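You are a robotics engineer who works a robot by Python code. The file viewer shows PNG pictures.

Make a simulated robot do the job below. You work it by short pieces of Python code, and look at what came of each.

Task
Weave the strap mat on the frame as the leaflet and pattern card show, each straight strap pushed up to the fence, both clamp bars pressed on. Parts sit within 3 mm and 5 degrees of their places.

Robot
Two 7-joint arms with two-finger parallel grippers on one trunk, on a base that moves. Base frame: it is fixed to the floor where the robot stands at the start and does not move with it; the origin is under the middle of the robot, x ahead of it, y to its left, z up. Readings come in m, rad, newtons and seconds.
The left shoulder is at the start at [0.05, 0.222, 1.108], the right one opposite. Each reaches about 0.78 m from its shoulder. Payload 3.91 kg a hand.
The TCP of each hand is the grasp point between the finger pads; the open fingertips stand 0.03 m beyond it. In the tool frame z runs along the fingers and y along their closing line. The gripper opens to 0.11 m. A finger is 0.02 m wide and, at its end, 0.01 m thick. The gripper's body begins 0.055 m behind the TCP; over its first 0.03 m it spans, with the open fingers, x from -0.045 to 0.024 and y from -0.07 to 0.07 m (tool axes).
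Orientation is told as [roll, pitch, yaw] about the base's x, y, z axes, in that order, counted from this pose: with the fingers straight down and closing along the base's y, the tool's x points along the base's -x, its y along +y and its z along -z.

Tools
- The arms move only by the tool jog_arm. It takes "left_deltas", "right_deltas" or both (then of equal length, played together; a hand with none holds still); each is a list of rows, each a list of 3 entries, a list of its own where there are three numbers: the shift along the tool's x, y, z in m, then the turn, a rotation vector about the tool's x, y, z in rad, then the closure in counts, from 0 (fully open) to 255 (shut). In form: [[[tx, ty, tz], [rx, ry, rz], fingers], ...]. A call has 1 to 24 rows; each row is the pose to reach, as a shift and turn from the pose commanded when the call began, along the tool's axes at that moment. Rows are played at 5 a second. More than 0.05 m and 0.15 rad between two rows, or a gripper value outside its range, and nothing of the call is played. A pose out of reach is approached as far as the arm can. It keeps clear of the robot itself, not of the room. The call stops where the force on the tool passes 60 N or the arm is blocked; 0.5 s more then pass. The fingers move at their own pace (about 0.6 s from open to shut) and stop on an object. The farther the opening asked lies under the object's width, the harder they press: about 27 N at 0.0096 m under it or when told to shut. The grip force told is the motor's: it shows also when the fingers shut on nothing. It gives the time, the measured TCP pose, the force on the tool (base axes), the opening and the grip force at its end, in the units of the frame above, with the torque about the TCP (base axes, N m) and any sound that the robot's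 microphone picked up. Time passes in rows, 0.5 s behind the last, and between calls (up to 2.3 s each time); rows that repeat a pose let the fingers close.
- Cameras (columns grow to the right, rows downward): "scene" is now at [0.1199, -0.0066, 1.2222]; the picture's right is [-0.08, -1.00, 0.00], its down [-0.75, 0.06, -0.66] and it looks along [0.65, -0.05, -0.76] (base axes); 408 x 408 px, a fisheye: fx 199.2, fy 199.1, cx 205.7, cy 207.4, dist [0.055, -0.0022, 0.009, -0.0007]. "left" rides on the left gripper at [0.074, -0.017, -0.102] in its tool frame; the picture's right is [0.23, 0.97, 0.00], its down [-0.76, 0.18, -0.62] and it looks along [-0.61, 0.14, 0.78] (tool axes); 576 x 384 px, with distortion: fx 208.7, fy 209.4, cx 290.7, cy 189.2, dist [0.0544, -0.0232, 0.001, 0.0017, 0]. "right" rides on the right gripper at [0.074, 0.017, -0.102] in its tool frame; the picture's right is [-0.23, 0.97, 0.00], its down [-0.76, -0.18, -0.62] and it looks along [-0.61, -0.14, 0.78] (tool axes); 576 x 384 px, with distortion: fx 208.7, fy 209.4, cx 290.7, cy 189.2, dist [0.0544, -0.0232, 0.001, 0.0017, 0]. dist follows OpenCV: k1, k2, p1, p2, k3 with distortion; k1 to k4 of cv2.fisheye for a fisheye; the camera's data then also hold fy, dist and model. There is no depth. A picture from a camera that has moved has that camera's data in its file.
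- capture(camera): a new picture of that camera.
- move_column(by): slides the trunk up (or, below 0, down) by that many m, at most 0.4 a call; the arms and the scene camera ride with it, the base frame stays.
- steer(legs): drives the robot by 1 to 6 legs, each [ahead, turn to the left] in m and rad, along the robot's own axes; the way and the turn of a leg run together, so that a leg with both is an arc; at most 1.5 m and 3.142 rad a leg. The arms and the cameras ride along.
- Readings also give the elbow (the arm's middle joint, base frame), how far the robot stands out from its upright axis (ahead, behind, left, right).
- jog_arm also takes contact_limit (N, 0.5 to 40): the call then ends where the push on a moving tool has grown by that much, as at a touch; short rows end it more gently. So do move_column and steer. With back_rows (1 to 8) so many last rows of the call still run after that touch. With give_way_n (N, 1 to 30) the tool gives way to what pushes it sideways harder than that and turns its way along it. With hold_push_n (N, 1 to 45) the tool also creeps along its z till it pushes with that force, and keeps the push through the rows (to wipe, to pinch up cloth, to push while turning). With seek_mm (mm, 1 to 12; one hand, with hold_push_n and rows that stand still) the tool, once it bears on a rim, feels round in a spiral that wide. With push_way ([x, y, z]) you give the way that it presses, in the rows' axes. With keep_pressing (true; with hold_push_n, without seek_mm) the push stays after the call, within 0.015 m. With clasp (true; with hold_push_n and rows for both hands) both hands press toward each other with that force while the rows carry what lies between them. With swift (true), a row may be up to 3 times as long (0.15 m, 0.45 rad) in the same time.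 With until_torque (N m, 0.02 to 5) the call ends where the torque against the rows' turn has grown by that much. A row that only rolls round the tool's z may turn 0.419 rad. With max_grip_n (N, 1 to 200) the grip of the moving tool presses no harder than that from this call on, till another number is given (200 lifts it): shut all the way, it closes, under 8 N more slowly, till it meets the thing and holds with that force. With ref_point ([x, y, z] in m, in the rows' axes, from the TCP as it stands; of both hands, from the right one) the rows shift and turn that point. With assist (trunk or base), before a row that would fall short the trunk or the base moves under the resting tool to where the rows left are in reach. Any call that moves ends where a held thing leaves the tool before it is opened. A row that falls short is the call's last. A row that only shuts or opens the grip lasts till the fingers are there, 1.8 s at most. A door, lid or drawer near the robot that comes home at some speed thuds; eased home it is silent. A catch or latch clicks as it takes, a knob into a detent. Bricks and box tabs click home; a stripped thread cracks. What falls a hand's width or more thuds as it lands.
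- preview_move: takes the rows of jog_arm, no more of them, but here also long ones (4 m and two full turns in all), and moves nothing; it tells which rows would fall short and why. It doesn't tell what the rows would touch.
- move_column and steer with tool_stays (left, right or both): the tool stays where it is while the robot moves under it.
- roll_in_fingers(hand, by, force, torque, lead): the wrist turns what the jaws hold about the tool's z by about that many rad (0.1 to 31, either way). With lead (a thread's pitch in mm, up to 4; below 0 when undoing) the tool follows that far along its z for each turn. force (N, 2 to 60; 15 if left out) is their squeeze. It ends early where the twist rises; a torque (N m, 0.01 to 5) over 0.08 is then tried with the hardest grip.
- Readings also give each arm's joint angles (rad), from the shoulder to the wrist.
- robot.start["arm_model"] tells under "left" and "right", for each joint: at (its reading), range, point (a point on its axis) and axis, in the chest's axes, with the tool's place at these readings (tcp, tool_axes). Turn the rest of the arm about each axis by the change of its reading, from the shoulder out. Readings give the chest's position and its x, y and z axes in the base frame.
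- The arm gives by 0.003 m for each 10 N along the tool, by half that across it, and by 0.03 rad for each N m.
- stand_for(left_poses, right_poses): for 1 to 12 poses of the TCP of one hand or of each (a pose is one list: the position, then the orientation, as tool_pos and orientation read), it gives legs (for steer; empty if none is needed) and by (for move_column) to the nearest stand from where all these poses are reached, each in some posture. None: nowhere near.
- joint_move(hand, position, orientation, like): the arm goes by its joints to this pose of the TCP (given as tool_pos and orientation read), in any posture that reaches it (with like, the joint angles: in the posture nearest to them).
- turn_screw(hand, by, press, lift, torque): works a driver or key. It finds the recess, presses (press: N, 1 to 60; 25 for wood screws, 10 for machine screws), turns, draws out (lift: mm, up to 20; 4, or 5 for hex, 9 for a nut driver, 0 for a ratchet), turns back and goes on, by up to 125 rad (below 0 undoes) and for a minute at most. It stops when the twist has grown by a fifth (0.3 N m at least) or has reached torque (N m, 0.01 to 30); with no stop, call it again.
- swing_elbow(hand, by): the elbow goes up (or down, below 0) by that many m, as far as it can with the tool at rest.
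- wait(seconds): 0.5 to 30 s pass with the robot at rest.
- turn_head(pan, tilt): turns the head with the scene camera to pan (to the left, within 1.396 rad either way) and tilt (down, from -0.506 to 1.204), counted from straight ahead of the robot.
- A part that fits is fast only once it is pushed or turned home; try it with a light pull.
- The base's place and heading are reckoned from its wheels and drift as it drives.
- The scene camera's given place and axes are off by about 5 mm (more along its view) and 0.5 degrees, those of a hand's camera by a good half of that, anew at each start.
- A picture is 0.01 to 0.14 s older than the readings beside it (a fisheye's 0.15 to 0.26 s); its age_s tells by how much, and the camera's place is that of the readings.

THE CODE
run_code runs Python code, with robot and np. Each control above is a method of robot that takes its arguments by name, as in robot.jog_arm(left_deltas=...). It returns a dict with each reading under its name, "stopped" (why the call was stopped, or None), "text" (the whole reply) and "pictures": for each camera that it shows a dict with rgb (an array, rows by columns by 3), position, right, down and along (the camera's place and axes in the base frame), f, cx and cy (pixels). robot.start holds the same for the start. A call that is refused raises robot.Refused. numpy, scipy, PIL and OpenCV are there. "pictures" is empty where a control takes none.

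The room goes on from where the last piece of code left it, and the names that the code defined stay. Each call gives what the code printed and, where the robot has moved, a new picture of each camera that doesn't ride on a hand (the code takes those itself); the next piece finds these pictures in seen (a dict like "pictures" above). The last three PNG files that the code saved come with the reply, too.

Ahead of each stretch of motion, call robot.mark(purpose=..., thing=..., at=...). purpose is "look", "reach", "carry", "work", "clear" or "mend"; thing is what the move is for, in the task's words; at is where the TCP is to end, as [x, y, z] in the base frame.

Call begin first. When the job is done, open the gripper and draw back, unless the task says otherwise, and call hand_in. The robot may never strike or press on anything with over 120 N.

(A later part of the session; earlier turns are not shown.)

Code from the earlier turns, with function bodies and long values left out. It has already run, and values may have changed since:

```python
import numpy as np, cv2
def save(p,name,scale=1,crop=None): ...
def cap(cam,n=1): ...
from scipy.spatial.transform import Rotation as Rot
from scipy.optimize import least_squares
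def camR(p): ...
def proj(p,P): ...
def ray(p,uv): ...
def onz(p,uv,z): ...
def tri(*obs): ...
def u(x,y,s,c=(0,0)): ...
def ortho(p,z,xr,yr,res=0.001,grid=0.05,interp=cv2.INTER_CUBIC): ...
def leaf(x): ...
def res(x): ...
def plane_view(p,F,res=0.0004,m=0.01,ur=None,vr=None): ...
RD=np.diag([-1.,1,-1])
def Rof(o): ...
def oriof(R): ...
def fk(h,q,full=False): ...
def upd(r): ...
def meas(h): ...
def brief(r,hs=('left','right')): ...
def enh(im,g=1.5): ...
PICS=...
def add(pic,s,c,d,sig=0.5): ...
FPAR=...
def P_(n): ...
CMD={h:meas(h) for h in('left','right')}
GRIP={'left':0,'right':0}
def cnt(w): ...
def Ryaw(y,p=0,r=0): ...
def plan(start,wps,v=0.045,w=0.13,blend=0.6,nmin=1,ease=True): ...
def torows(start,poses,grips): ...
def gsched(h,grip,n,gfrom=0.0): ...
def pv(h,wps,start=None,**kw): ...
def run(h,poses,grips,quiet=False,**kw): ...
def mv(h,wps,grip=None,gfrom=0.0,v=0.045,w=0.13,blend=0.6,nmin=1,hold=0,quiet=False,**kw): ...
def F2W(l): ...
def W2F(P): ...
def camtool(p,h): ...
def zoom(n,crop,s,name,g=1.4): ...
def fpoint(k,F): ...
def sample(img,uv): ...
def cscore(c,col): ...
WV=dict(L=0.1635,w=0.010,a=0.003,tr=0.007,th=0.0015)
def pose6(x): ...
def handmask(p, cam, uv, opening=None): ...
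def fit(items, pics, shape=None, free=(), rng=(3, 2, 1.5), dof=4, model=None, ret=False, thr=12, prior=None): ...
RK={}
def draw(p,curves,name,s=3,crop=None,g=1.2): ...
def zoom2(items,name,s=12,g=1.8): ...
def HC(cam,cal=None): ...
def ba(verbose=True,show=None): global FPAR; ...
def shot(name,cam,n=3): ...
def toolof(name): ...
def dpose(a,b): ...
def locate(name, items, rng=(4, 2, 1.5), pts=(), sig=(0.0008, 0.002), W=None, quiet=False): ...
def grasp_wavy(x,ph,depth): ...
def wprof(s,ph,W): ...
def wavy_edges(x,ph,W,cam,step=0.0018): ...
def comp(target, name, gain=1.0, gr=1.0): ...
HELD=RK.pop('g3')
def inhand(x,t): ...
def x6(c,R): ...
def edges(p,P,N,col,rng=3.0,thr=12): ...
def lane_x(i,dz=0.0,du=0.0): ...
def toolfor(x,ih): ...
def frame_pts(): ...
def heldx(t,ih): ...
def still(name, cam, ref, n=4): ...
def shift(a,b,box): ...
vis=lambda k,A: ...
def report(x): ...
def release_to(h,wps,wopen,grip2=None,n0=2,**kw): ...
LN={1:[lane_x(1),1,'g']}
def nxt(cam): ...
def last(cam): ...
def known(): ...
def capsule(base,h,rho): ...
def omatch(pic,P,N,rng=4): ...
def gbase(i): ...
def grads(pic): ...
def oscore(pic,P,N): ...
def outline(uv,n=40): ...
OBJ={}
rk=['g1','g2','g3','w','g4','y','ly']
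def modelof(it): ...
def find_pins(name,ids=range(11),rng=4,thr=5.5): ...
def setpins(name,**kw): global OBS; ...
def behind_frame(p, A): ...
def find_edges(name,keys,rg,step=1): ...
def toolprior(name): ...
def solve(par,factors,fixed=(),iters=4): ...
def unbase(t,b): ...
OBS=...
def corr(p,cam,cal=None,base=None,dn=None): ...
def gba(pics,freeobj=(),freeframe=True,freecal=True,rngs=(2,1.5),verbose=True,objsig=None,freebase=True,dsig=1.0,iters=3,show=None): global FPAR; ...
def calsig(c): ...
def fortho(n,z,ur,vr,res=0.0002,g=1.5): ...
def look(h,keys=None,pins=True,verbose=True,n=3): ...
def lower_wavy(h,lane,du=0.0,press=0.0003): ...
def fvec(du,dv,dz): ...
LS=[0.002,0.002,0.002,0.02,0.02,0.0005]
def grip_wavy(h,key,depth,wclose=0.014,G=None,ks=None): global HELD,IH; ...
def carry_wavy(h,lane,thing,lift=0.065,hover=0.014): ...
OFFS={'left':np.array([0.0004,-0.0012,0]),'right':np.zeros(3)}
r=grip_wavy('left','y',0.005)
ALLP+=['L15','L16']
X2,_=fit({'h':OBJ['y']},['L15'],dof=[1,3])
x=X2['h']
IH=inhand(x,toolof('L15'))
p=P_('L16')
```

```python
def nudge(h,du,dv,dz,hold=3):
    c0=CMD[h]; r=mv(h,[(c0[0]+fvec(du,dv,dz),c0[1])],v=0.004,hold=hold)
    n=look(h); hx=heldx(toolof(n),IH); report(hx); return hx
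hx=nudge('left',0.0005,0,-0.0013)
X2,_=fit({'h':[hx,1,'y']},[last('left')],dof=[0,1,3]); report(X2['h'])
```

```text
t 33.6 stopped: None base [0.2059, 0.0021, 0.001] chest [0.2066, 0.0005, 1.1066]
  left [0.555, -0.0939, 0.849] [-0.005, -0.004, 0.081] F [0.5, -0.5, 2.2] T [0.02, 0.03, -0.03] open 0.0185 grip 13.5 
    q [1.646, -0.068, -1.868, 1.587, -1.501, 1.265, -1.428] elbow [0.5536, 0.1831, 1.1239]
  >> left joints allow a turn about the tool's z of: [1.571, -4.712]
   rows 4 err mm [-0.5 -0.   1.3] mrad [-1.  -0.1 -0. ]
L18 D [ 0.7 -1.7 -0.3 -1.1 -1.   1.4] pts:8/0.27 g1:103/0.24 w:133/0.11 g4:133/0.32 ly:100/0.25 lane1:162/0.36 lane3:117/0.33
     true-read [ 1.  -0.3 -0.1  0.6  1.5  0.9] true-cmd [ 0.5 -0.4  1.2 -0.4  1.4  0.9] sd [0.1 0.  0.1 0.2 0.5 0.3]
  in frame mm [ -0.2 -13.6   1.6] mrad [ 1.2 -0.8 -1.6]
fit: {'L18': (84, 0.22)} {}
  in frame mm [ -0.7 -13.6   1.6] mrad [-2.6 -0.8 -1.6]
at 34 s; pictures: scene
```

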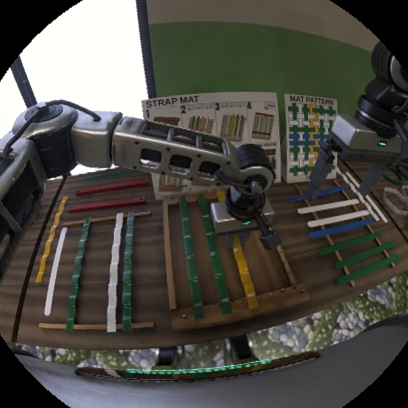

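```python
def held_change(a,b,ih,ph,col,h='left'):
    q=HC(h); x=x6(*ih) ; out=[]
    c,R=ih; xs=np.array([0,0,0,0,0,0.]); mod,WW=modelof([0,ph])
    A,B,N=mod(xs,ph,WW,R.T@(q['position']-c)); T=lambda X: X@R.T+c
    res=[]
    for n in(a,b):
        p=dict(q); p['rgbf']=PICS[n][0]['rgbf']; p['opening']=PICS[n][0]['opening']
        e,nn,ok=edges(p,(T(A),T(B)),T(N),col,2.0); ok&=~handmask(p,h,e); res.append((e,nn,ok))
    ok=res[0][2]&res[1][2]; d=((res[1][0]-res[0][0])*res[0][1]).sum(1)[ok]; nn=res[0][1][ok]
    def f(v):
        X=A[ok]@Rot.from_rotvec([v[4],v[3],v[2]]).as_matrix().T+[0,v[0],v[1]]
        return np.concatenate([((proj(q,T(X))-proj(q,T(A[ok])))*nn).sum(1)-d,0.03*v/np.array([0.0003,0.001,0.005,0.02,0.02])])
    r=least_squares(f,np.zeros(5),loss='soft_l1',f_scale=0.05,x_scale=0.001)
    print(a,b,'n',ok.sum(),'dy dz yaw pitch(+: front up) roll',np.round(r.x*1000,2),'res %.3f'%np.median(np.abs(r.fun)))
held_change('L15','L16',IH,1,'y'); held_change('L16','L17',IH,1,'y'); held_change('L16','L18',IH,1,'y')
ih3=(np.array([-0.0135,0,0.0283]),RD); held_change('L10','L11',ih3,1,'g'); held_change('L10','L12',ih3,1,'g')
ih1=(np.array([-0.014,0,0.0291]),RD); held_change('L6','L7',ih1,1,'g')
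n=nxt('right'); still(n,'right','R4'); zoom(n,(330,110,480,210),9,'b.png',1.4)
n=nxt('scene'); still(n,'scene','S4'); zoom(n,(180,270,290,330),12,'a.png',1.8)
```

```text
L15 L16 n 84 dy dz yaw pitch(+: front up) roll [ 0.21 -1.71  0.94 11.8  -1.57] res 0.050
L16 L17 n 84 dy dz yaw pitch(+: front up) roll [-0.09  0.71 -3.21 -3.57  3.89] res 0.076
L16 L18 n 84 dy dz yaw pitch(+: front up) roll [-0.09  0.7  -3.25 -3.55  3.12] res 0.065
L10 L11 n 85 dy dz yaw pitch(+: front up) roll [-0.05  0.64 -0.45 -6.39 -2.2 ] res 0.038
L10 L12 n 85 dy dz yaw pitch(+: front up) roll [ -0.23   1.33  -2.59 -14.43  -1.87] res 0.051
L6 L7 n 87 dy dz yaw pitch(+: front up) roll [-0.07  0.57 -0.58 -1.71 -4.46] res 0.069
at 34 s; pictures: b.png, a.png
```

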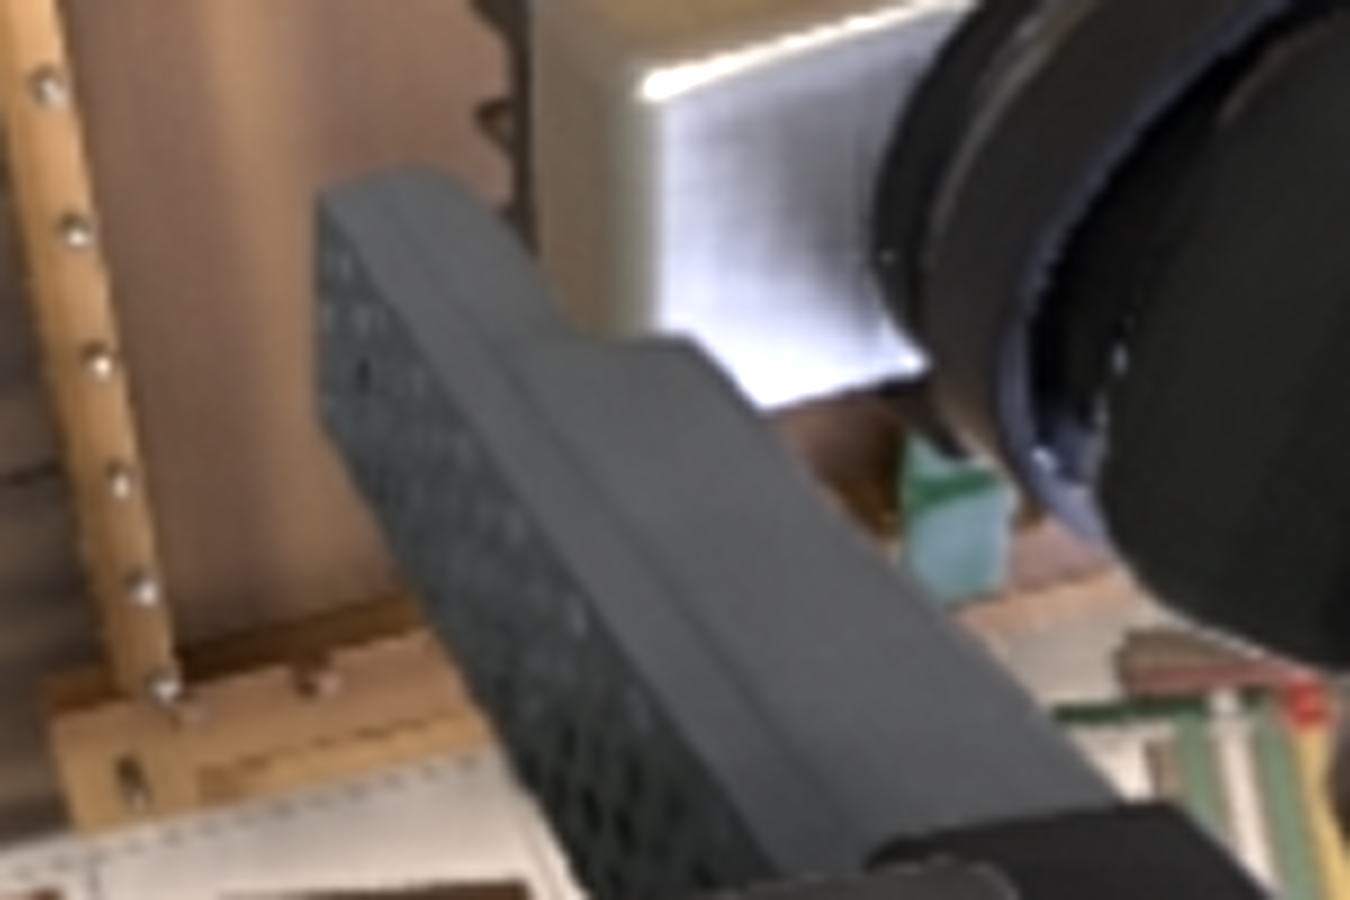

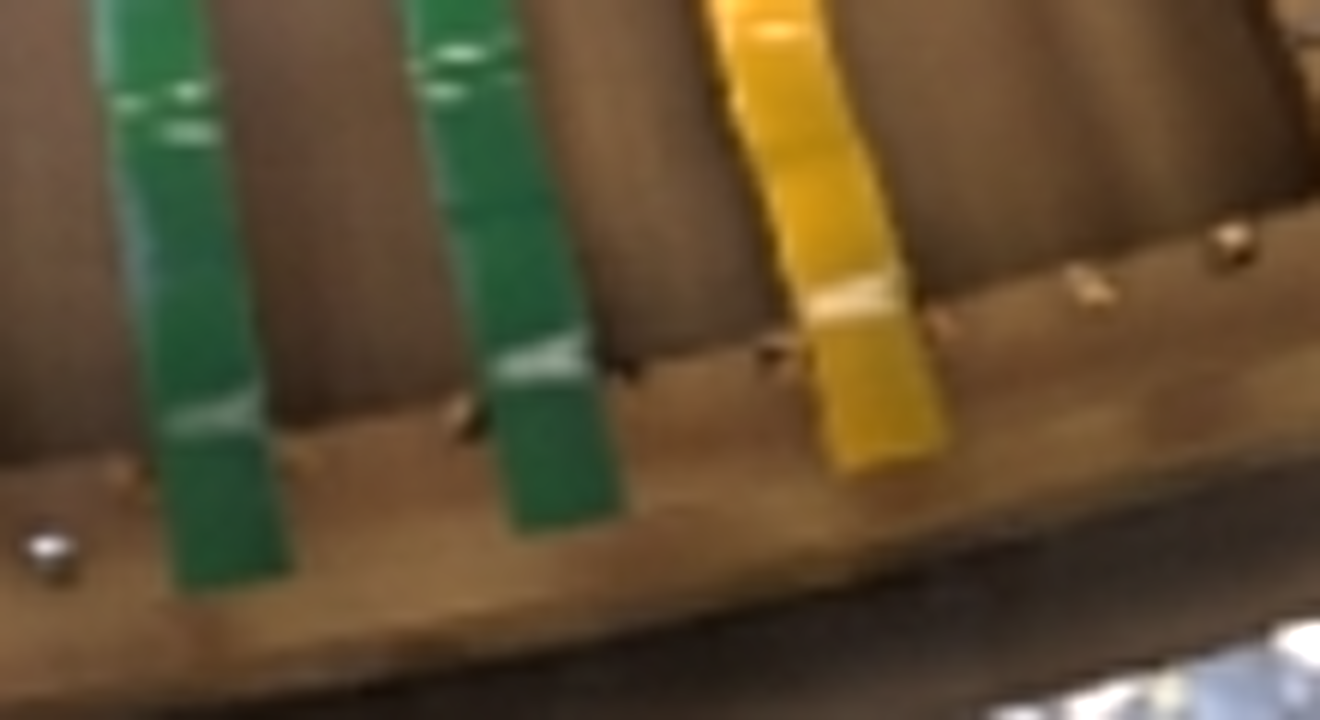

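```python
robot.mark(purpose='work',thing='yellow wavy strap, settle it between the end lips',at=CMD['left'][0].tolist())
hx=nudge('left',0.0013,0,-0.0003)
held_change('L18',last('left'),IH,1,'y')
```

```text
t 34.5 stopped: None base [0.2059, 0.0021, 0.001] chest [0.2066, 0.0005, 1.1066]
  left [0.5559, -0.0934, 0.8487] [-0.005, -0.005, 0.082] F [-0.3, -0.4, 2.2] T [0.0, -0.01, -0.04] open 0.0185 grip 13.5 
    q [1.644, -0.068, -1.868, 1.58, -1.503, 1.265, -1.431] elbow [0.5536, 0.1831, 1.1239]
  >> left joints allow a turn about the tool's z of: [1.571, -4.712]
   rows 4 err mm [-0.9  0.4  1.3] mrad [-0.9 -1.1  1. ]
L19 D [ 0.8 -0.7  0.1 -0.   1.2  2.3] pts:8/0.19 g1:100/0.28 w:132/0.13 g4:135/0.37 ly:98/0.27 lane1:162/0.33 lane3:118/0.34
     true-read [ 1.9 -1.  -0.5  0.7  0.8  0.9] true-cmd [ 1.  -0.6  0.8 -0.2 -0.3  1.9] sd [0.1 0.  0.1 0.2 0.5 0.3]
  in frame mm [  1.6 -13.9   0.9] mrad [ 2.2 -2.5 -1.5]
L18 L19 n 84 dy dz yaw pitch(+: front up) roll [-0.03  0.14 -0.53 -3.52  0.37] res 0.016
at 35 s; pictures: scene
```

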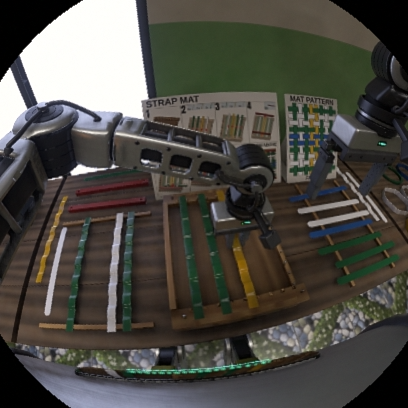

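```python
n=nxt('scene'); still(n,'scene','S4',8)
def end_u(name,lane,col,z=0.001,sg=-1):
    b,U2,V2=fortho(name,z,(-0.175,-0.152) if sg<0 else (0.152,0.175),((4.5-lane)*0.027-0.006,(4.5-lane)*0.027+0.006),0.0001,1)
    pr=cscore(b,col).mean(1); lo,hi=(pr[:25].mean(),pr[-25:].mean()); f=(pr-hi)/(lo-hi)
    return (U2[0]-np.clip(f,0,1).sum()*0.0001)*1000
for nm in ['S4','S5',n]:
    print(nm,[round(end_u(nm,l,c),2) for l,c in((1,'g'),(3,'g'),(5,'y'))],shift('S4',nm,(270,280,320,320)))
print('L13',[round(end_u('L13',l,c),2) for l,c in((1,'g'),(3,'g'))])
for nm in ['R4','R5','R6','R7','R8']: print(nm,[round(end_u(nm,l,c,sg=1),2) for l,c in((1,'g'),(3,'g'))])
zoom2([('S5',(230,285,280,320)),(n,(230,285,280,320))],'a.png',14)
```

```text
S4 [np.float64(-163.74), np.float64(-164.72), np.float64(-173.21)] [0. 0.]
S5 [np.float64(-163.31), np.float64(-163.08), np.float64(-164.44)] [ 0.0673 -0.1395]
S6 [np.float64(-163.23), np.float64(-163.05), np.float64(-162.79)] [ 0.0075 -0.1651]
L13 [np.float64(-163.97), np.float64(-163.66)]
R4 [np.float64(162.77), np.float64(164.06)]
R5 [np.float64(162.7), np.float64(160.34)]
R6 [np.float64(162.69), np.float64(159.91)]
R7 [np.float64(162.82), np.float64(160.33)]
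R8 [np.float64(159.21), np.float64(160.55)]
at 35 s; pictures: a.png
```

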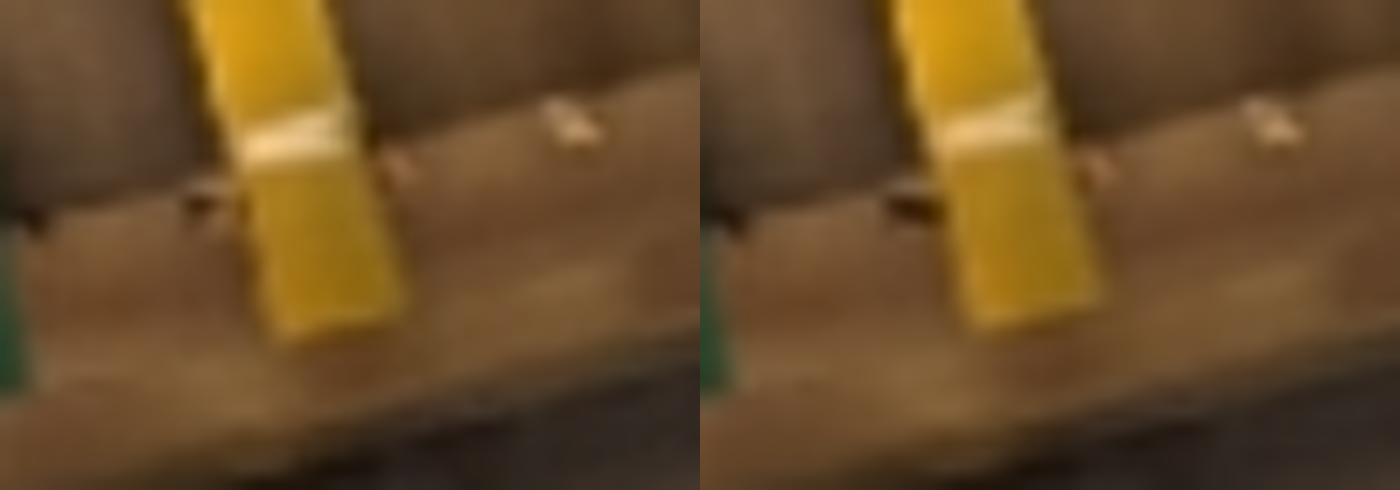

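```python
save(ortho(P_('S1'),0.779,(0.40,0.98),(-0.75,-0.25),0.0006),'a.png')
save(ortho(P_('R1'),0.779,(0.40,0.98),(-0.75,-0.25),0.0006),'b.png')
zoom('R1',(80,155,180,235),12,'c.png',1.1)
```

```text
at 35 s; pictures: a.png, b.png, c.png
```

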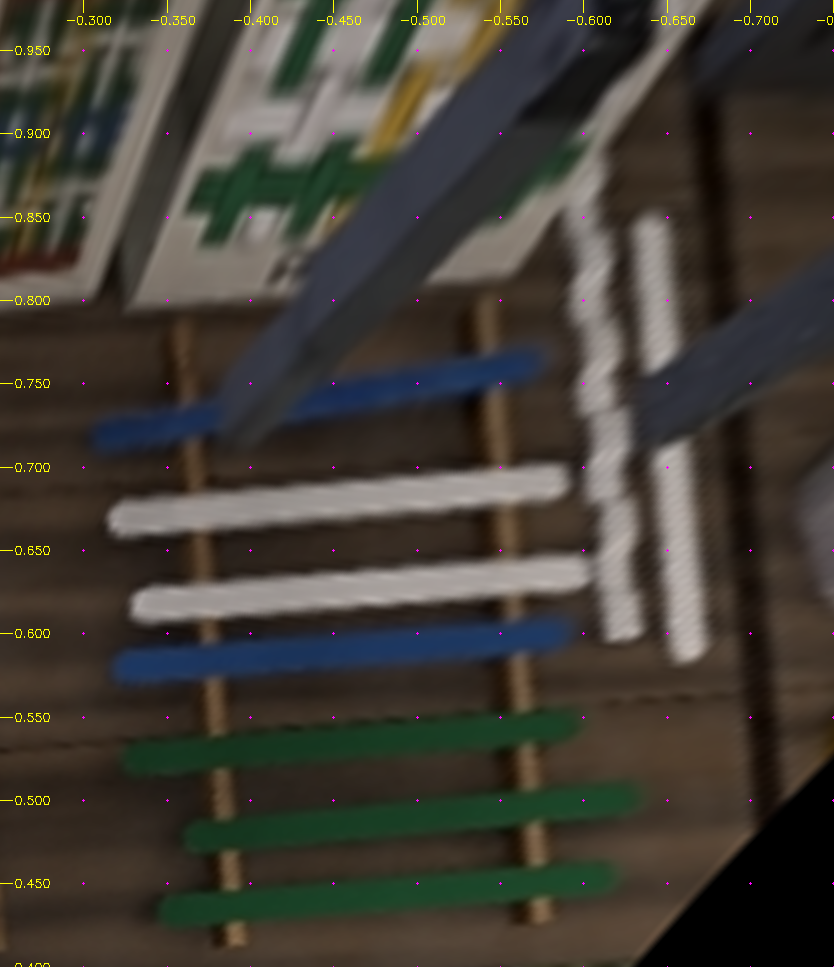

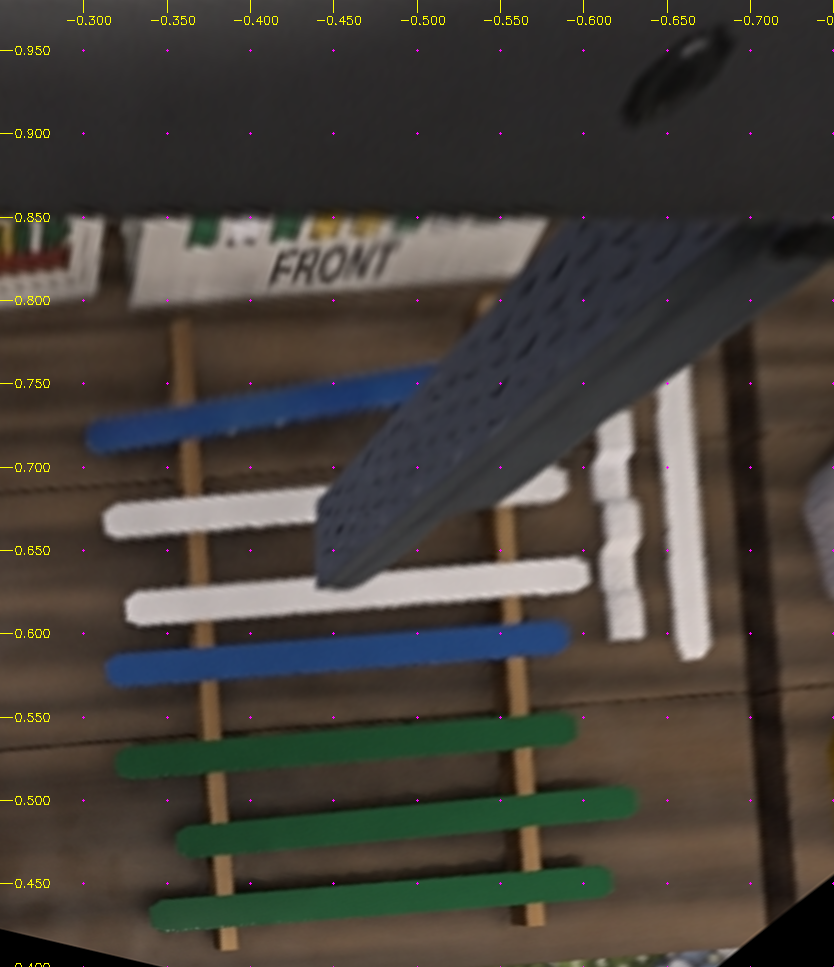

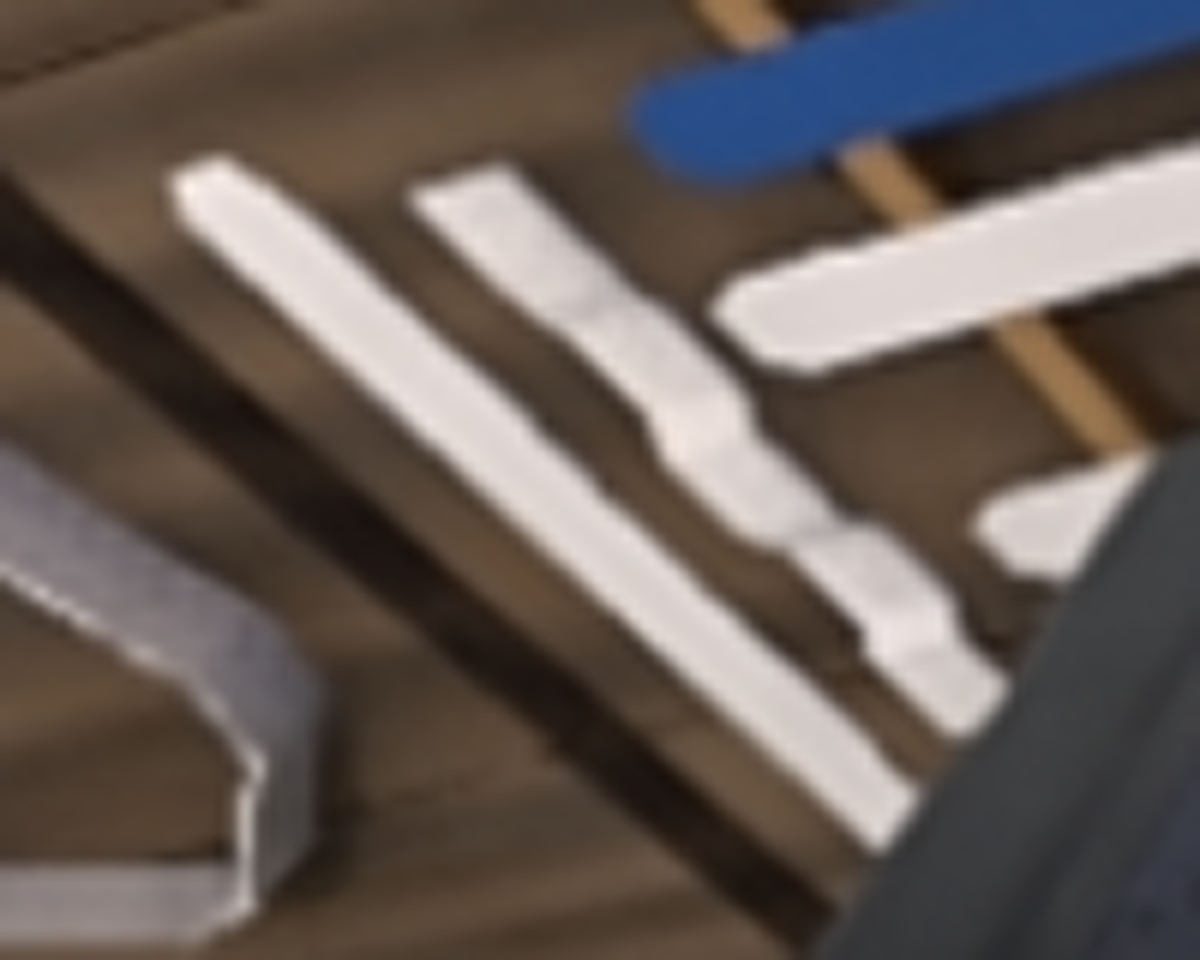

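```python
OBJ['lw']=[np.array([0.759,-0.6125,0.7803,0.08,0,0]),-1,'w']
for ph in(1,-1):
    X,_=fit({'h':[OBJ['lw'][0],ph,'w']},['R1','R4','S1'],dof=4,rng=(3,2,1.5),prior=[0.005,0.005,0.0005,0.05,1,1]); print(ph,X['h'])
OBJ['lw'][0]=X['h']
def grasp_tilt(x,s,depth,pitch):
    # lowest fingertip corner goes depth under the crest at s along the strap
    c,R=pose6(x); Rt=Ryaw(x[3],pitch); corner=c+R@np.array([s-0.004,0,WV['a']-depth])
    return corner-Rt@np.array([0.01,0,0.03]),Rt
for pt in(-0.25,-0.35):
    G=grasp_tilt(OBJ['lw'][0],-0.0405,0.004,pt); print(G[0])
    pv('right',[([0.62,-0.55,0.92],G[1]),(G[0]+[0,0,0.03],G[1]),G,(G[0]+[0,0,0.07],G[1]),(G[0]+[-0.16,0,0.07],G[1])])
```

```text
fit: {'R1': (74, 0.39), 'R4': (66, 0.2), 'S1': (377, 0.55)} {}
1 [ 0.767  -0.6339  0.7621  0.0651  0.      0.    ]
fit: {'R1': (115, 0.16), 'R4': (116, 0.13), 'S1': (346, 0.19)} {}
-1 [ 0.7618 -0.6165  0.7745  0.0925  0.      0.    ]
[ 0.7198 -0.6204  0.8043]
right hand would fall short: row 1, 2, 3, 4, 5 (row 1: joint 7 at its end (1 is at the shoulder); short by 0.077 m and 0.052 rad; another posture of the arm reaches the last pose; with assist the robot looks for a place from which the rows are in reach)
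[ 0.7166 -0.6207  0.8043]
right hand would fall short: row 1, 2, 3, 4, 5 (row 1: joint 7 at its end (1 is at the shoulder); short by 0.077 m and 0.087 rad; another posture of the arm reaches the last pose; with assist the robot looks for a place from which the rows are in reach)
at 35 s; pictures: scene
```

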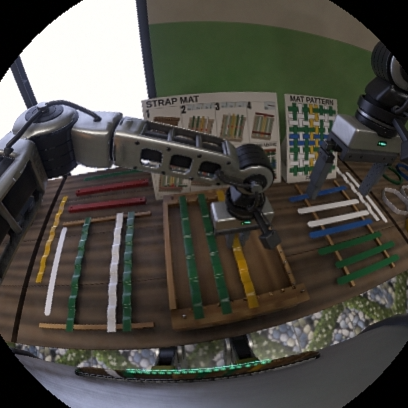

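```python
OBJ['lw'][0]=np.array([0.7595,-0.6125,0.7803,0.085,0,0])
def grasp_tilt(x,s,depth,pitch):
    # hand turned half round, fingers leaning ahead; lowest fingertip corner goes depth under the crest at s
    c,R=pose6(x); Rt=Ryaw(x[3]-np.pi,pitch); corner=c+R@np.array([s-0.004,0,WV['a']-depth])
    return corner-Rt@np.array([-0.01,0,0.03]),Rt
for pt in(0.2,0.3,0.4):
    G=grasp_tilt(OBJ['lw'][0],-0.0405,0.004,pt); print(G[0],G[1][:,2])
    pv('right',[([0.57,-0.42,0.98],Ryaw(-1.5,0)),([0.62,-0.57,0.92],G[1]),(G[0]+[0,0,0.03],G[1]),G,(G[0]+[0,0,0.07],G[1]),(G[0]+[-0.16,0,0.07],G[1]),([0.52,-0.3,0.88],G[1]),([0.52,-0.2,0.88],G[1])])
```

```text
[ 0.719  -0.616   0.8099] [ 0.198   0.0169 -0.9801]
right hand would fall short: row 4 (row 4: the arm is stretched; short by 0.02 m and 0.0 rad; another posture of the arm reaches the last pose; with assist the robot looks for a place from which the rows are in reach)
[ 0.7158 -0.6162  0.8101] [ 0.2945  0.0251 -0.9553]
right hand would fall short: row 8 (row 8: joint 4 at its end (1 is at the shoulder); short by 0.067 m and 0.0 rad; the last pose is in reach with the trunk moved by 0.05 m; with assist the robot looks for a place from which the rows are in reach)
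[ 0.7127 -0.6165  0.81  ] [ 0.388   0.0331 -0.9211]
right hand would fall short: row 7, 8 (row 7: joint 4 at its end (1 is at the shoulder); short by 0.011 m and 0.0 rad; the last pose is in reach with the trunk moved by 0.1 m; with assist the robot looks for a place from which the rows are in reach)
at 35 s; pictures: scene
```

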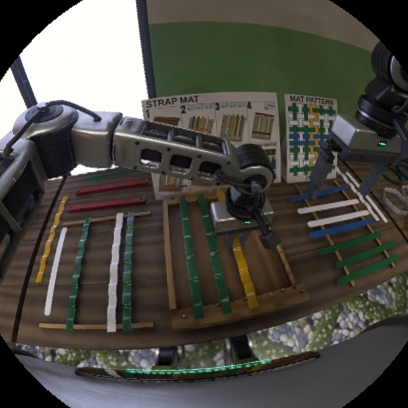

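```python
def run2(pl,gl,pr,gr,**kw):
    n=max(len(pl),len(pr)); pad=lambda a: a+[a[-1]]*(n-len(a)); pl,gl,pr,gr=map(pad,(pl,gl,pr,gr))
    for i in range(0,n,24):
        s=slice(i,i+24)
        r=upd(robot.jog_arm(left_deltas=torows(CMD['left'],pl[s],gl[s]),right_deltas=torows(CMD['right'],pr[s],gr[s]),**kw))
        for h,ps,gs in(('left',pl[s],gl[s]),('right',pr[s],gr[s])):
            GRIP[h]=gs[-1]; CMD[h]=meas(h) if r['stopped'] else ps[-1]
        if r['stopped']: break
    brief(r)
    for h in CMD: print('  ',h,'rows',n,'err',dpose(meas(h),CMD[h]))
    return r
LN[5]=OBJ['lane5']=[lane_x(5,du=0.0004),1,'y']
G=grasp_wavy(OBJ['w'][0],1,0.005); GR=grasp_tilt(OBJ['lw'][0],-0.0405,0.004,0.3)
c0=CMD['left']
pl=[c0]*2+plan(c0,[(c0[0]+[0,0,0.04],c0[1],0.025),(np.array([*G[0][:2],c0[0][2]+0.04]),G[1]),(G[0]+[0,0,0.028],G[1],0.03)],blend=0.5,v=0.03)
pr=plan(CMD['right'],[([0.60,-0.46,0.98],Ryaw(-1.55,0.12)),(GR[0]+[-0.01,0,0.06],GR[1])],w=0.143,blend=0.5)
print(len(pl),len(pr))
robot.mark(purpose='reach',thing='white wavy straps for lanes 7 and 2',at=G[0].tolist())
r=run2(pl,[cnt(0.026)],pr,[cnt(0.03)])
n=look('left'); ALLP.append(n)
nr=nxt('right'); shot(nr,'right'); save(PICS[nr][0],'a.png',2)
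```

```text
16 23
t 39.6 stopped: None base [0.2059, 0.0021, 0.001] chest [0.206, 0.0016, 1.1091]
  left [0.5266, 0.201, 0.846] [0.002, 0.0, 0.081] F [0.0, -0.9, -0.2] T [0.0, -0.03, 0.01] open 0.0255 grip 0.0 
    q [1.73, 0.977, -2.049, 2.279, -1.731, 1.253, -1.752] elbow [0.4378, 0.4598, 1.1295]
  right [0.7054, -0.6149, 0.8693] [-0.005, 0.3, -3.055] F [0.4, -0.3, 0.5] T [0.0, -0.03, 0.0] open 0.03 grip 0.1 
    q [1.227, 1.114, -1.148, 0.702, -1.59, 1.272, -0.555] elbow [0.3973, -0.4827, 1.0685]
  >> left joints allow a turn about the tool's z of: [1.222, -4.712]
  >> right joints allow a turn about the tool's z of: [3.491, -2.443]
   left rows 23 err [ 0.1 -0.2  0.6  2.   0.2  3.2]
   right rows 23 err [-0.4  1.3 -0.8  4.8  0.4  3.1]
L20 D [ 0.  -0.4  0.6  0.6 -1.3 -0.3] g1:182/0.36 w:132/0.13 g4:91/0.42 ly:139/0.34 lane1:59/0.10 lane3:18/0.44
     true-read [ 0.8  0.8  0.4 -0.   0.6  0.1] true-cmd [0.9 0.7 0.9 2.  0.7 3.3] sd [0.1 0.  0.1 0.2 0.4 0.3]
at 40 s; pictures: scene, a.png
```

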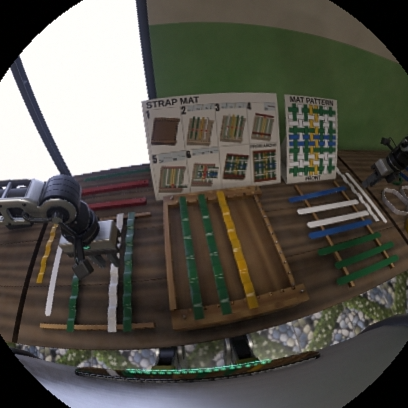

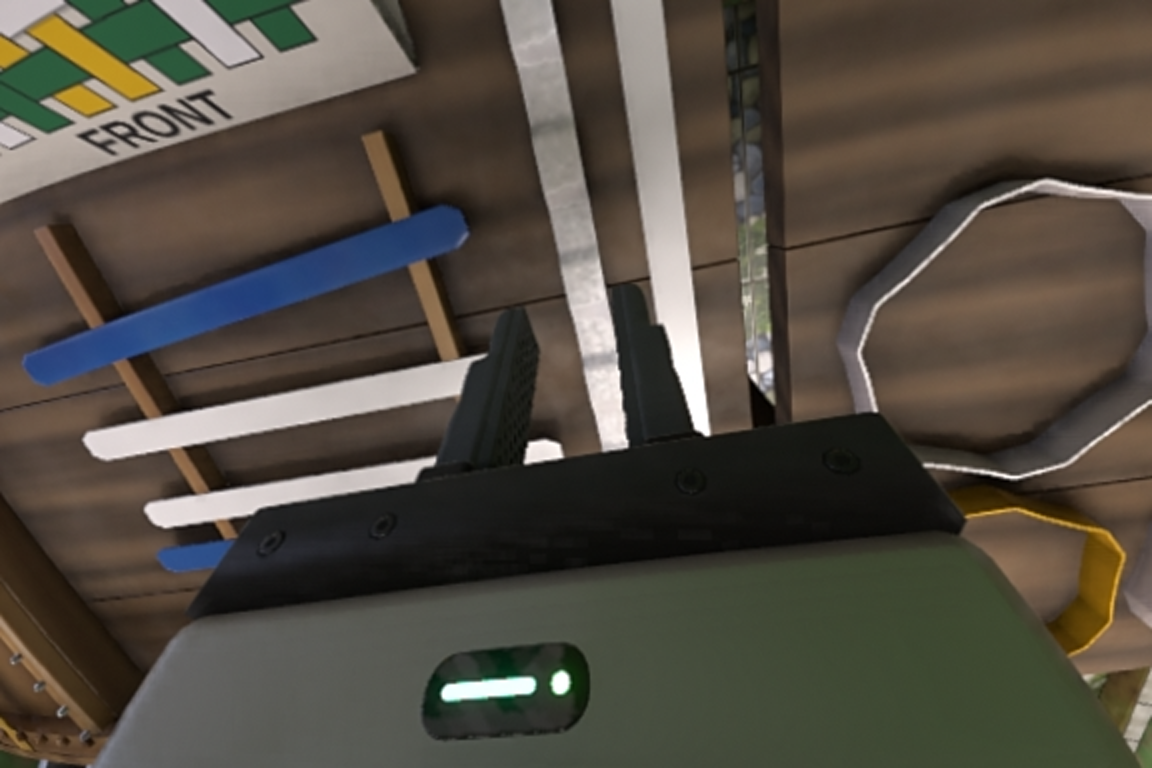

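```python
RNAME_LW=nr
r=grip_wavy('left','w',0.005); ng=last('left')
assert 0.017<r['left_opening']<0.021
X2,_=fit({'h':HELD},[ng],dof=[0,1,3]); print('x free',np.round((X2['h']-HELD[0])*1000,2))
hx=carry_wavy('left',7,'white wavy strap to lane 7')
n=last('left'); ALLP+=[ng,n]
sd=gba(ALLP,rk+['lane1','lane3','lane5'],objsig={'lane1':LS,'lane3':LS,'lane5':LS},rngs=(2,1.5),show=[ng,n])
X2,_=fit({'h':OBJ['w']},[ng],dof=[1,3]); x=X2['h']; x[4:]=0; IH=inhand(x,toolof(ng)); print(IH[0]); hx=heldx(toolof(n),IH); report(hx)
X2,_=fit({'h':[hx,1,'w']},[n],dof=[0,1,3]); report(X2['h'])
```

```text
t 41.2 stopped: None base [0.2059, 0.0021, 0.001] chest [0.206, 0.0016, 1.109]
  left [0.5274, 0.1999, 0.8168] [0.0, -0.001, 0.074] F [0.0, -0.2, -0.9] T [0.01, 0.01, -0.01] open 0.0186 grip 13.6 
    q [1.674, 0.948, -2.101, 2.246, -1.813, 1.187, -1.737] elbow [0.4447, 0.456, 1.1217]
  >> left joints allow a turn about the tool's z of: [1.222, -4.712]
   rows 6 err mm [ 1.7 -0.6  0.3] mrad [ 1.2 -0.6 -1.9]
L21 D [-0.3  0.6  1.   0.6 -0.  -0.8] g1:163/0.46 g4:93/0.56 ly:116/0.40 lane1:16/0.25
     true-read [-0.6  1.2  0.2  0.4  1.5 -1.1] true-cmd [ 1.1  0.7  0.5  1.7  0.9 -3. ] sd [0.1 0.  0.1 0.3 0.4 0.4]
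aim [ 0.2 -0.  -0.4  0.5  0.5 -5. ]
fit: {'L21': (86, 0.05)} {}
moved [ 0.  -0.   0.  -0.4  0.   0. ]
in hand [-0.0133  0.0001  0.0267] [-0.0005 -0.0004  0.0045]
fit: {'L21': (85, 0.06)} {}
x free [ 0.52  0.03  0.   -0.49  0.    0.  ]
t 44.2 stopped: None base [0.2059, 0.0021, 0.001] chest [0.2057, 0.0005, 1.1044]
  left [0.5587, -0.1469, 0.8632] [0.002, -0.001, 0.074] F [-0.9, -1.1, 0.1] T [-0.02, -0.02, 0.01] open 0.0186 grip 13.1 
    q [1.635, -0.236, -1.815, 1.361, -1.452, 1.333, -1.492] elbow [0.5425, 0.1364, 1.1149]
  >> left joints allow a turn about the tool's z of: [1.396, -4.538]
   rows 13 err mm [-0.7  0.1  1.1] mrad [ 1.6 -1.3 -1.7]
L22 D [-0.4  0.7 -1.2 -1.5 -1.2  2.7] pts:8/0.96 g1:71/0.29 g4:145/0.41 ly:105/0.34 lane1:149/0.34 lane3:183/0.30 lane5:118/0.46
     true-read [ 1.1  0.3 -0.8  0.3  0.7 -0. ] true-cmd [ 0.4  0.4  0.3  1.9 -0.6 -1.7] sd [0.1 0.  0.1 0.3 0.5 0.3]
  in frame mm [  0.2 -65.9  14.9] mrad [-1.7 -0.8  1.8]
x=0.5677(0.4) y=-0.0799(0.2) yaw=0.0802(0.8) z=0.8207(0.8) pitch=0.0270(0.0) gp=0.0270(0.0) gv=-0.1123(0.1) gz=0.0013(0.3) pu=0.1431(0.1) pz=0.0023(0.3) pv=-0.0001(0.1) cu=0.1566(0.1) cv=0.1225(0.2) cz=0.0103(0.4) ri=0.1393(0.1) ro=0.1762(0.2) vl=0.1479(0.2) vr=0.1358(0.3) li=0.1641(0.2) lv=0.1079(0.3) lz=0.0008(0.5) fi=0.1361(0.3) fz=0.0083(0.4) flz=-0.0131(0.7) gi=-0.1071(0.6) tz=0.0299(0.5) tw=0.0097(0.1) to=-0.0001(0.3)
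scene [-0.1 -1.3  3.5 -0.   1.7  7.1 -0.  -0.  -0.   0.  -0.  -0.   0.   0. ] 
   sd [0.8 0.9 1.  1.8 1.7 1.8 0.1 0.  0.1 0.1 0.1 0.1 0.  0. ]
left [ 1.3  1.   5.4  0.7  6.6 -1.9 -0.   0.  -0.   0.   0.  -0.  -0.   0. ] 
   sd [0.2 0.3 0.7 0.5 0.7 0.7 0.1 0.  0.1 0.1 0.1 0.  0.  0. ]
right [ 3.2 -2.2 -0.1 -1.6 -0.7  1.7  0.  -0.   0.   0.   0.   0.  -0.   0. ] 
   sd [0.2 0.4 0.8 1.3 1.2 1.1 0.1 0.  0.1 0.1 0.1 0.1 0.  0. ]
bias {'g': -0.05, 'w': 0.03, 'y': -0.02, 'b': 0.0, 'r': 0.0} {'g': 0.01, 'w': 0.09, 'y': 0.04, 'b': 0.0, 'r': 0.0}
L21 D [-0.4  0.5  1.   0.5 -0.2 -0.9] g1:163/0.45 g4:92/0.54 ly:116/0.39 lane1:16/0.26
     true-read [-0.6  1.1  0.2  0.3  1.3 -1.2] true-cmd [ 1.1  0.6  0.5  1.5  0.8 -3.1] sd [0.2 0.2 0.2 0.5 0.6 0.5]
L22 D [-0.4  0.7 -1.1 -1.6 -0.9  2.4] pts:8/0.68 g1:71/0.28 g4:146/0.37 ly:105/0.27 lane1:150/0.33 lane3:183/0.18 lane5:119/0.13
     true-read [ 1.1  0.2 -0.6  0.2  1.  -0.3] true-cmd [ 0.4  0.3  0.5  1.8 -0.3 -2. ] sd [0.2 0.2 0.2 0.5 0.7 0.5]
g1 [ 0.5317  0.3073  0.79    0.0759 -0.0003 -0.0006] frame [ -4.8 388.9 -30.7] [-4.3 -0.3 -0.6] sd [0.5 0.2 0.7 0.9 0.4 0.5]
g2 [0.5344 0.2722 0.7901 0.0771 0.0003 0.0003] frame [ -4.9 353.6 -30.6] [-3.1  0.3  0.3] sd [0.4 0.2 0.7 0.9 0.4 0.5]
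g3 [0.5373 0.2372 0.7902 0.0774 0.0004 0.0001] frame [ -4.9 318.5 -30.5] [-2.8  0.4  0.1] sd [0.4 0.2 0.7 0.9 0.4 0.5]
w [ 0.54    0.2021  0.7902  0.0777 -0.     -0.0003] frame [ -4.9 283.3 -30.5] [-2.5 -0.  -0.3] sd [0.4 0.2 0.7 0.9 0.3 0.5]
g4 [0.5428 0.1672 0.7899 0.0783 0.0006 0.0008] frame [ -5.  248.3 -30.8] [-2.   0.6  0.8] sd [0.4 0.2 0.7 0.8 0.3 0.5]
y [ 0.5446  0.1173  0.7898  0.071  -0.0002 -0.0008] frame [ -7.2 198.4 -30.8] [-9.2 -0.2 -0.8] sd [0.4 0.2 0.7 0.8 0.3 0.5]
ly [ 0.6482  0.4487  0.7805  0.0735 -0.0006 -0.0007] frame [122.6 520.4 -40.2] [-6.7 -0.6 -0.7] sd [0.5 0.3 0.7 1.2 0.4 0.5]
lane1 [0.5595 0.0141 0.8226 0.0776 0.0038 0.0001] frame [-0.6 94.4  1.9] [-2.6  3.8  0.1] sd [0.4 0.2 0.7 0.9 0.6 0.5]
lane3 [ 0.5641 -0.0393  0.8216  0.0807 -0.0003 -0.0003] frame [-0.3 40.7  0.9] [ 0.5 -0.3 -0.3] sd [0.4 0.2 0.7 0.9 0.7 0.5]
lane5 [ 0.5696 -0.093   0.8208  0.0753 -0.0104 -0.    ] frame [  0.9 -13.2   0.1] [ -4.9 -10.4  -0. ] sd [0.5 0.4 0.9 4.4 8.6 0.5]
fit: {'L21': (86, 0.05)} {}
[-0.0133  0.0001  0.0268]
  in frame mm [  0.1 -65.9  15.1] mrad [-2.2 -0.3  1.9]
fit: {'L22': (85, 0.07)} {}
  in frame mm [  0.7 -65.9  15.1] mrad [-3.4 -0.3  1.9]
at 44 s; pictures: scene, a.png
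```

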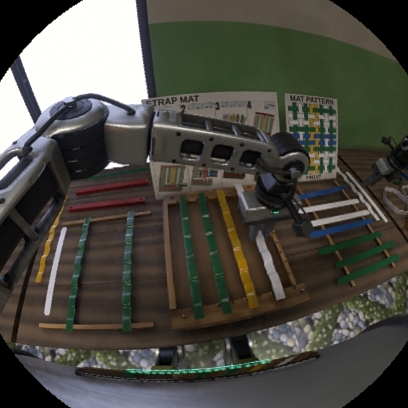

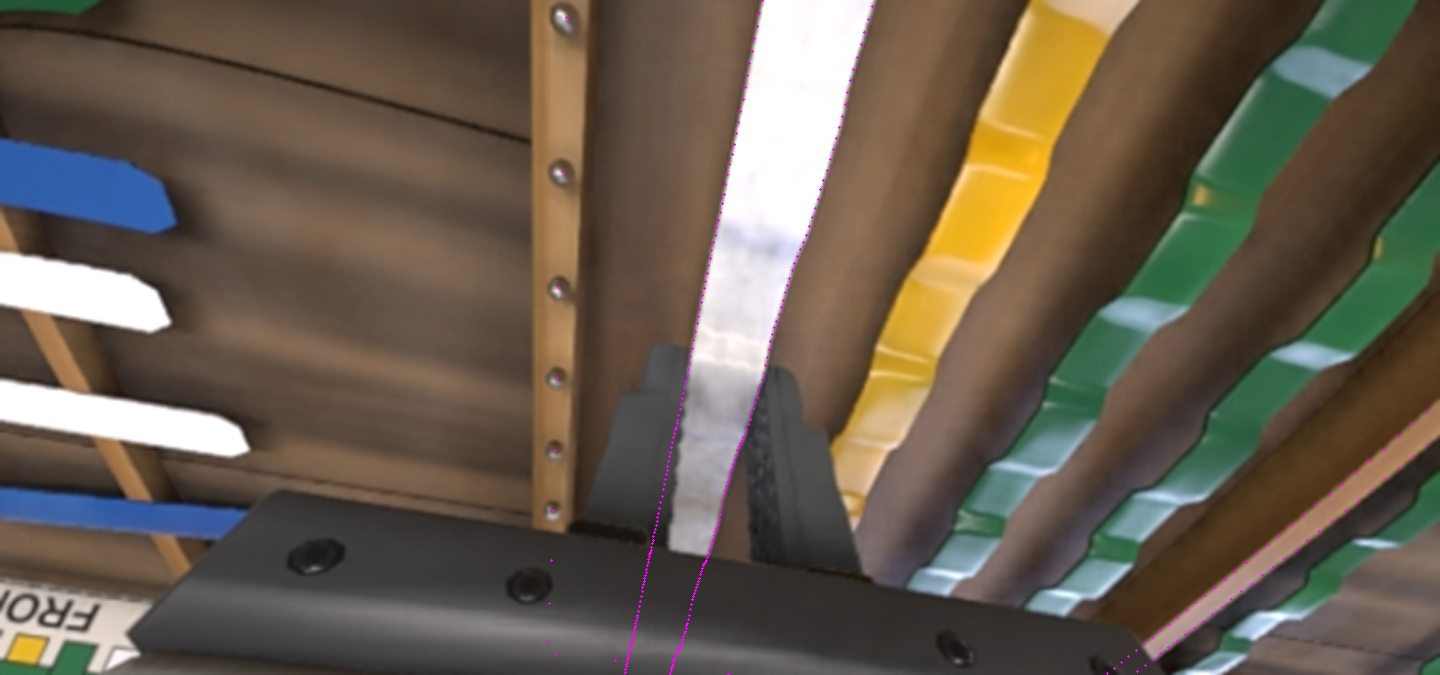

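```python
def lower_wavy(h,lane,du=0.0,press=0.0003):
    T=toolfor(lane_x(lane,du=du,dz=-press),IH); C=comp(T,last(h),1,0.7)
    r=mv(h,[(C[0]+[0,0,0.007],C[1]),(C[0],C[1])],v=0.004,blend=0.3,contact_limit=7,hold=2)
    n=look(h); hx=heldx(toolof(n),IH); report(hx); 
    X2,_=fit({'h':[hx,HELD[1],HELD[2]]},[n],dof=[0,1,3]); report(X2['h']); return hx
hx=lower_wavy('left',7,du=0.0001,press=0.0006)
n=nxt('scene'); still(n,'scene','S4',6); print([round(end_u(n,l,c),2) for l,c in((1,'g'),(3,'g'),(5,'y'),(7,'w'))])
```

```text
t 45.8 stopped: None base [0.2059, 0.0021, 0.001] chest [0.2054, 0.0007, 1.1045]
  left [0.5604, -0.1472, 0.8494] [0.0, -0.003, 0.074] F [-1.2, 0.1, 5.1] T [0.03, -0.03, 0.01] open 0.0186 grip 13.6 
    q [1.607, -0.248, -1.838, 1.339, -1.471, 1.312, -1.497] elbow [0.5403, 0.1322, 1.1111]
  >> left joints allow a turn about the tool's z of: [1.396, -4.538]
   rows 7 err mm [0.9 1.4 2.3] mrad [ 1.1 -3.5 -3.3]
L23 D [ 0.2 -0.4 -0.6  0.3  0.7  1.3] pts:6/0.67 g1:52/0.37 g4:133/0.32 ly:86/0.33 lane1:116/0.45 lane3:163/0.34 lane5:119/0.19
     true-read [ 0.9 -1.5 -0.9  1.6  1.4  1.2] true-cmd [ 1.8 -0.1  1.5  2.7 -2.1 -2.1] sd [0.1 0.  0.1 0.3 0.6 0.4]
  in frame mm [  1.5 -68.    1. ] mrad [-0.7 -2.   1.3]
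fit: {'L23': (85, 0.09)} {}
  in frame mm [  2.1 -68.    1. ] mrad [-2.1 -2.   1.3]
[np.float64(-163.01), np.float64(-162.99), np.float64(-162.53), np.float64(-161.4)]
at 46 s; pictures: scene
```

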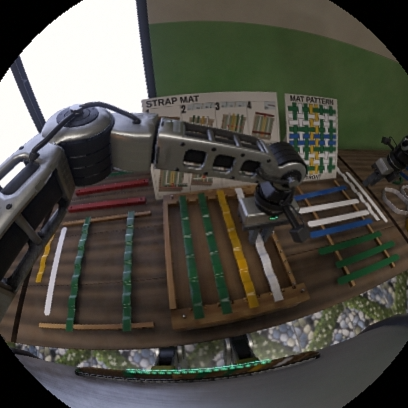

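```python
robot.mark(purpose='work',thing='white wavy strap, settle it between the end lips',at=CMD['left'][0].tolist())
a=last('left'); hx=nudge('left',-0.0022,0.0003,0.0004)
held_change(a,last('left'),IH,1,'w')
n=nxt('scene'); still(n,'scene','S4',6); print([round(end_u(n,l,c),2) for l,c in((1,'g'),(3,'g'),(5,'y'),(7,'w'))])
```

```text
t 46.7 stopped: None base [0.2059, 0.0021, 0.001] chest [0.2056, 0.0006, 1.1044]
  left [0.5589, -0.1477, 0.8495] [0.0, -0.003, 0.074] F [0.0, 0.7, 3.1] T [-0.01, 0.03, 0.03] open 0.0186 grip 13.3 
    q [1.607, -0.248, -1.838, 1.346, -1.473, 1.311, -1.492] elbow [0.5429, 0.1317, 1.1121]
  >> left joints allow a turn about the tool's z of: [1.396, -4.538]
   rows 4 err mm [1.6 0.7 2. ] mrad [ 1.1 -3.5 -3.3]
L24 D [ 1.  -0.9 -0.7 -0.5 -0.7  1.1] pts:8/0.72 g1:53/0.32 g4:129/0.38 ly:89/0.31 lane1:116/0.39 lane3:162/0.32 lane5:119/0.22
     true-read [ 0.5 -0.8 -1.6  1.4  2.5  0.8] true-cmd [ 2.1 -0.1  0.4  2.5 -1.  -2.5] sd [0.1 0.  0.1 0.3 0.6 0.3]
  in frame mm [ -0.4 -67.7   0.4] mrad [-1.1 -0.9  1.2]
L23 L24 n 86 dy dz yaw pitch(+: front up) roll [-0.01  0.02 -0.13  2.99  1.13] res 0.026
[np.float64(-162.88), np.float64(-163.01), np.float64(-162.61), np.float64(-163.41)]
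at 47 s; pictures: scene
```

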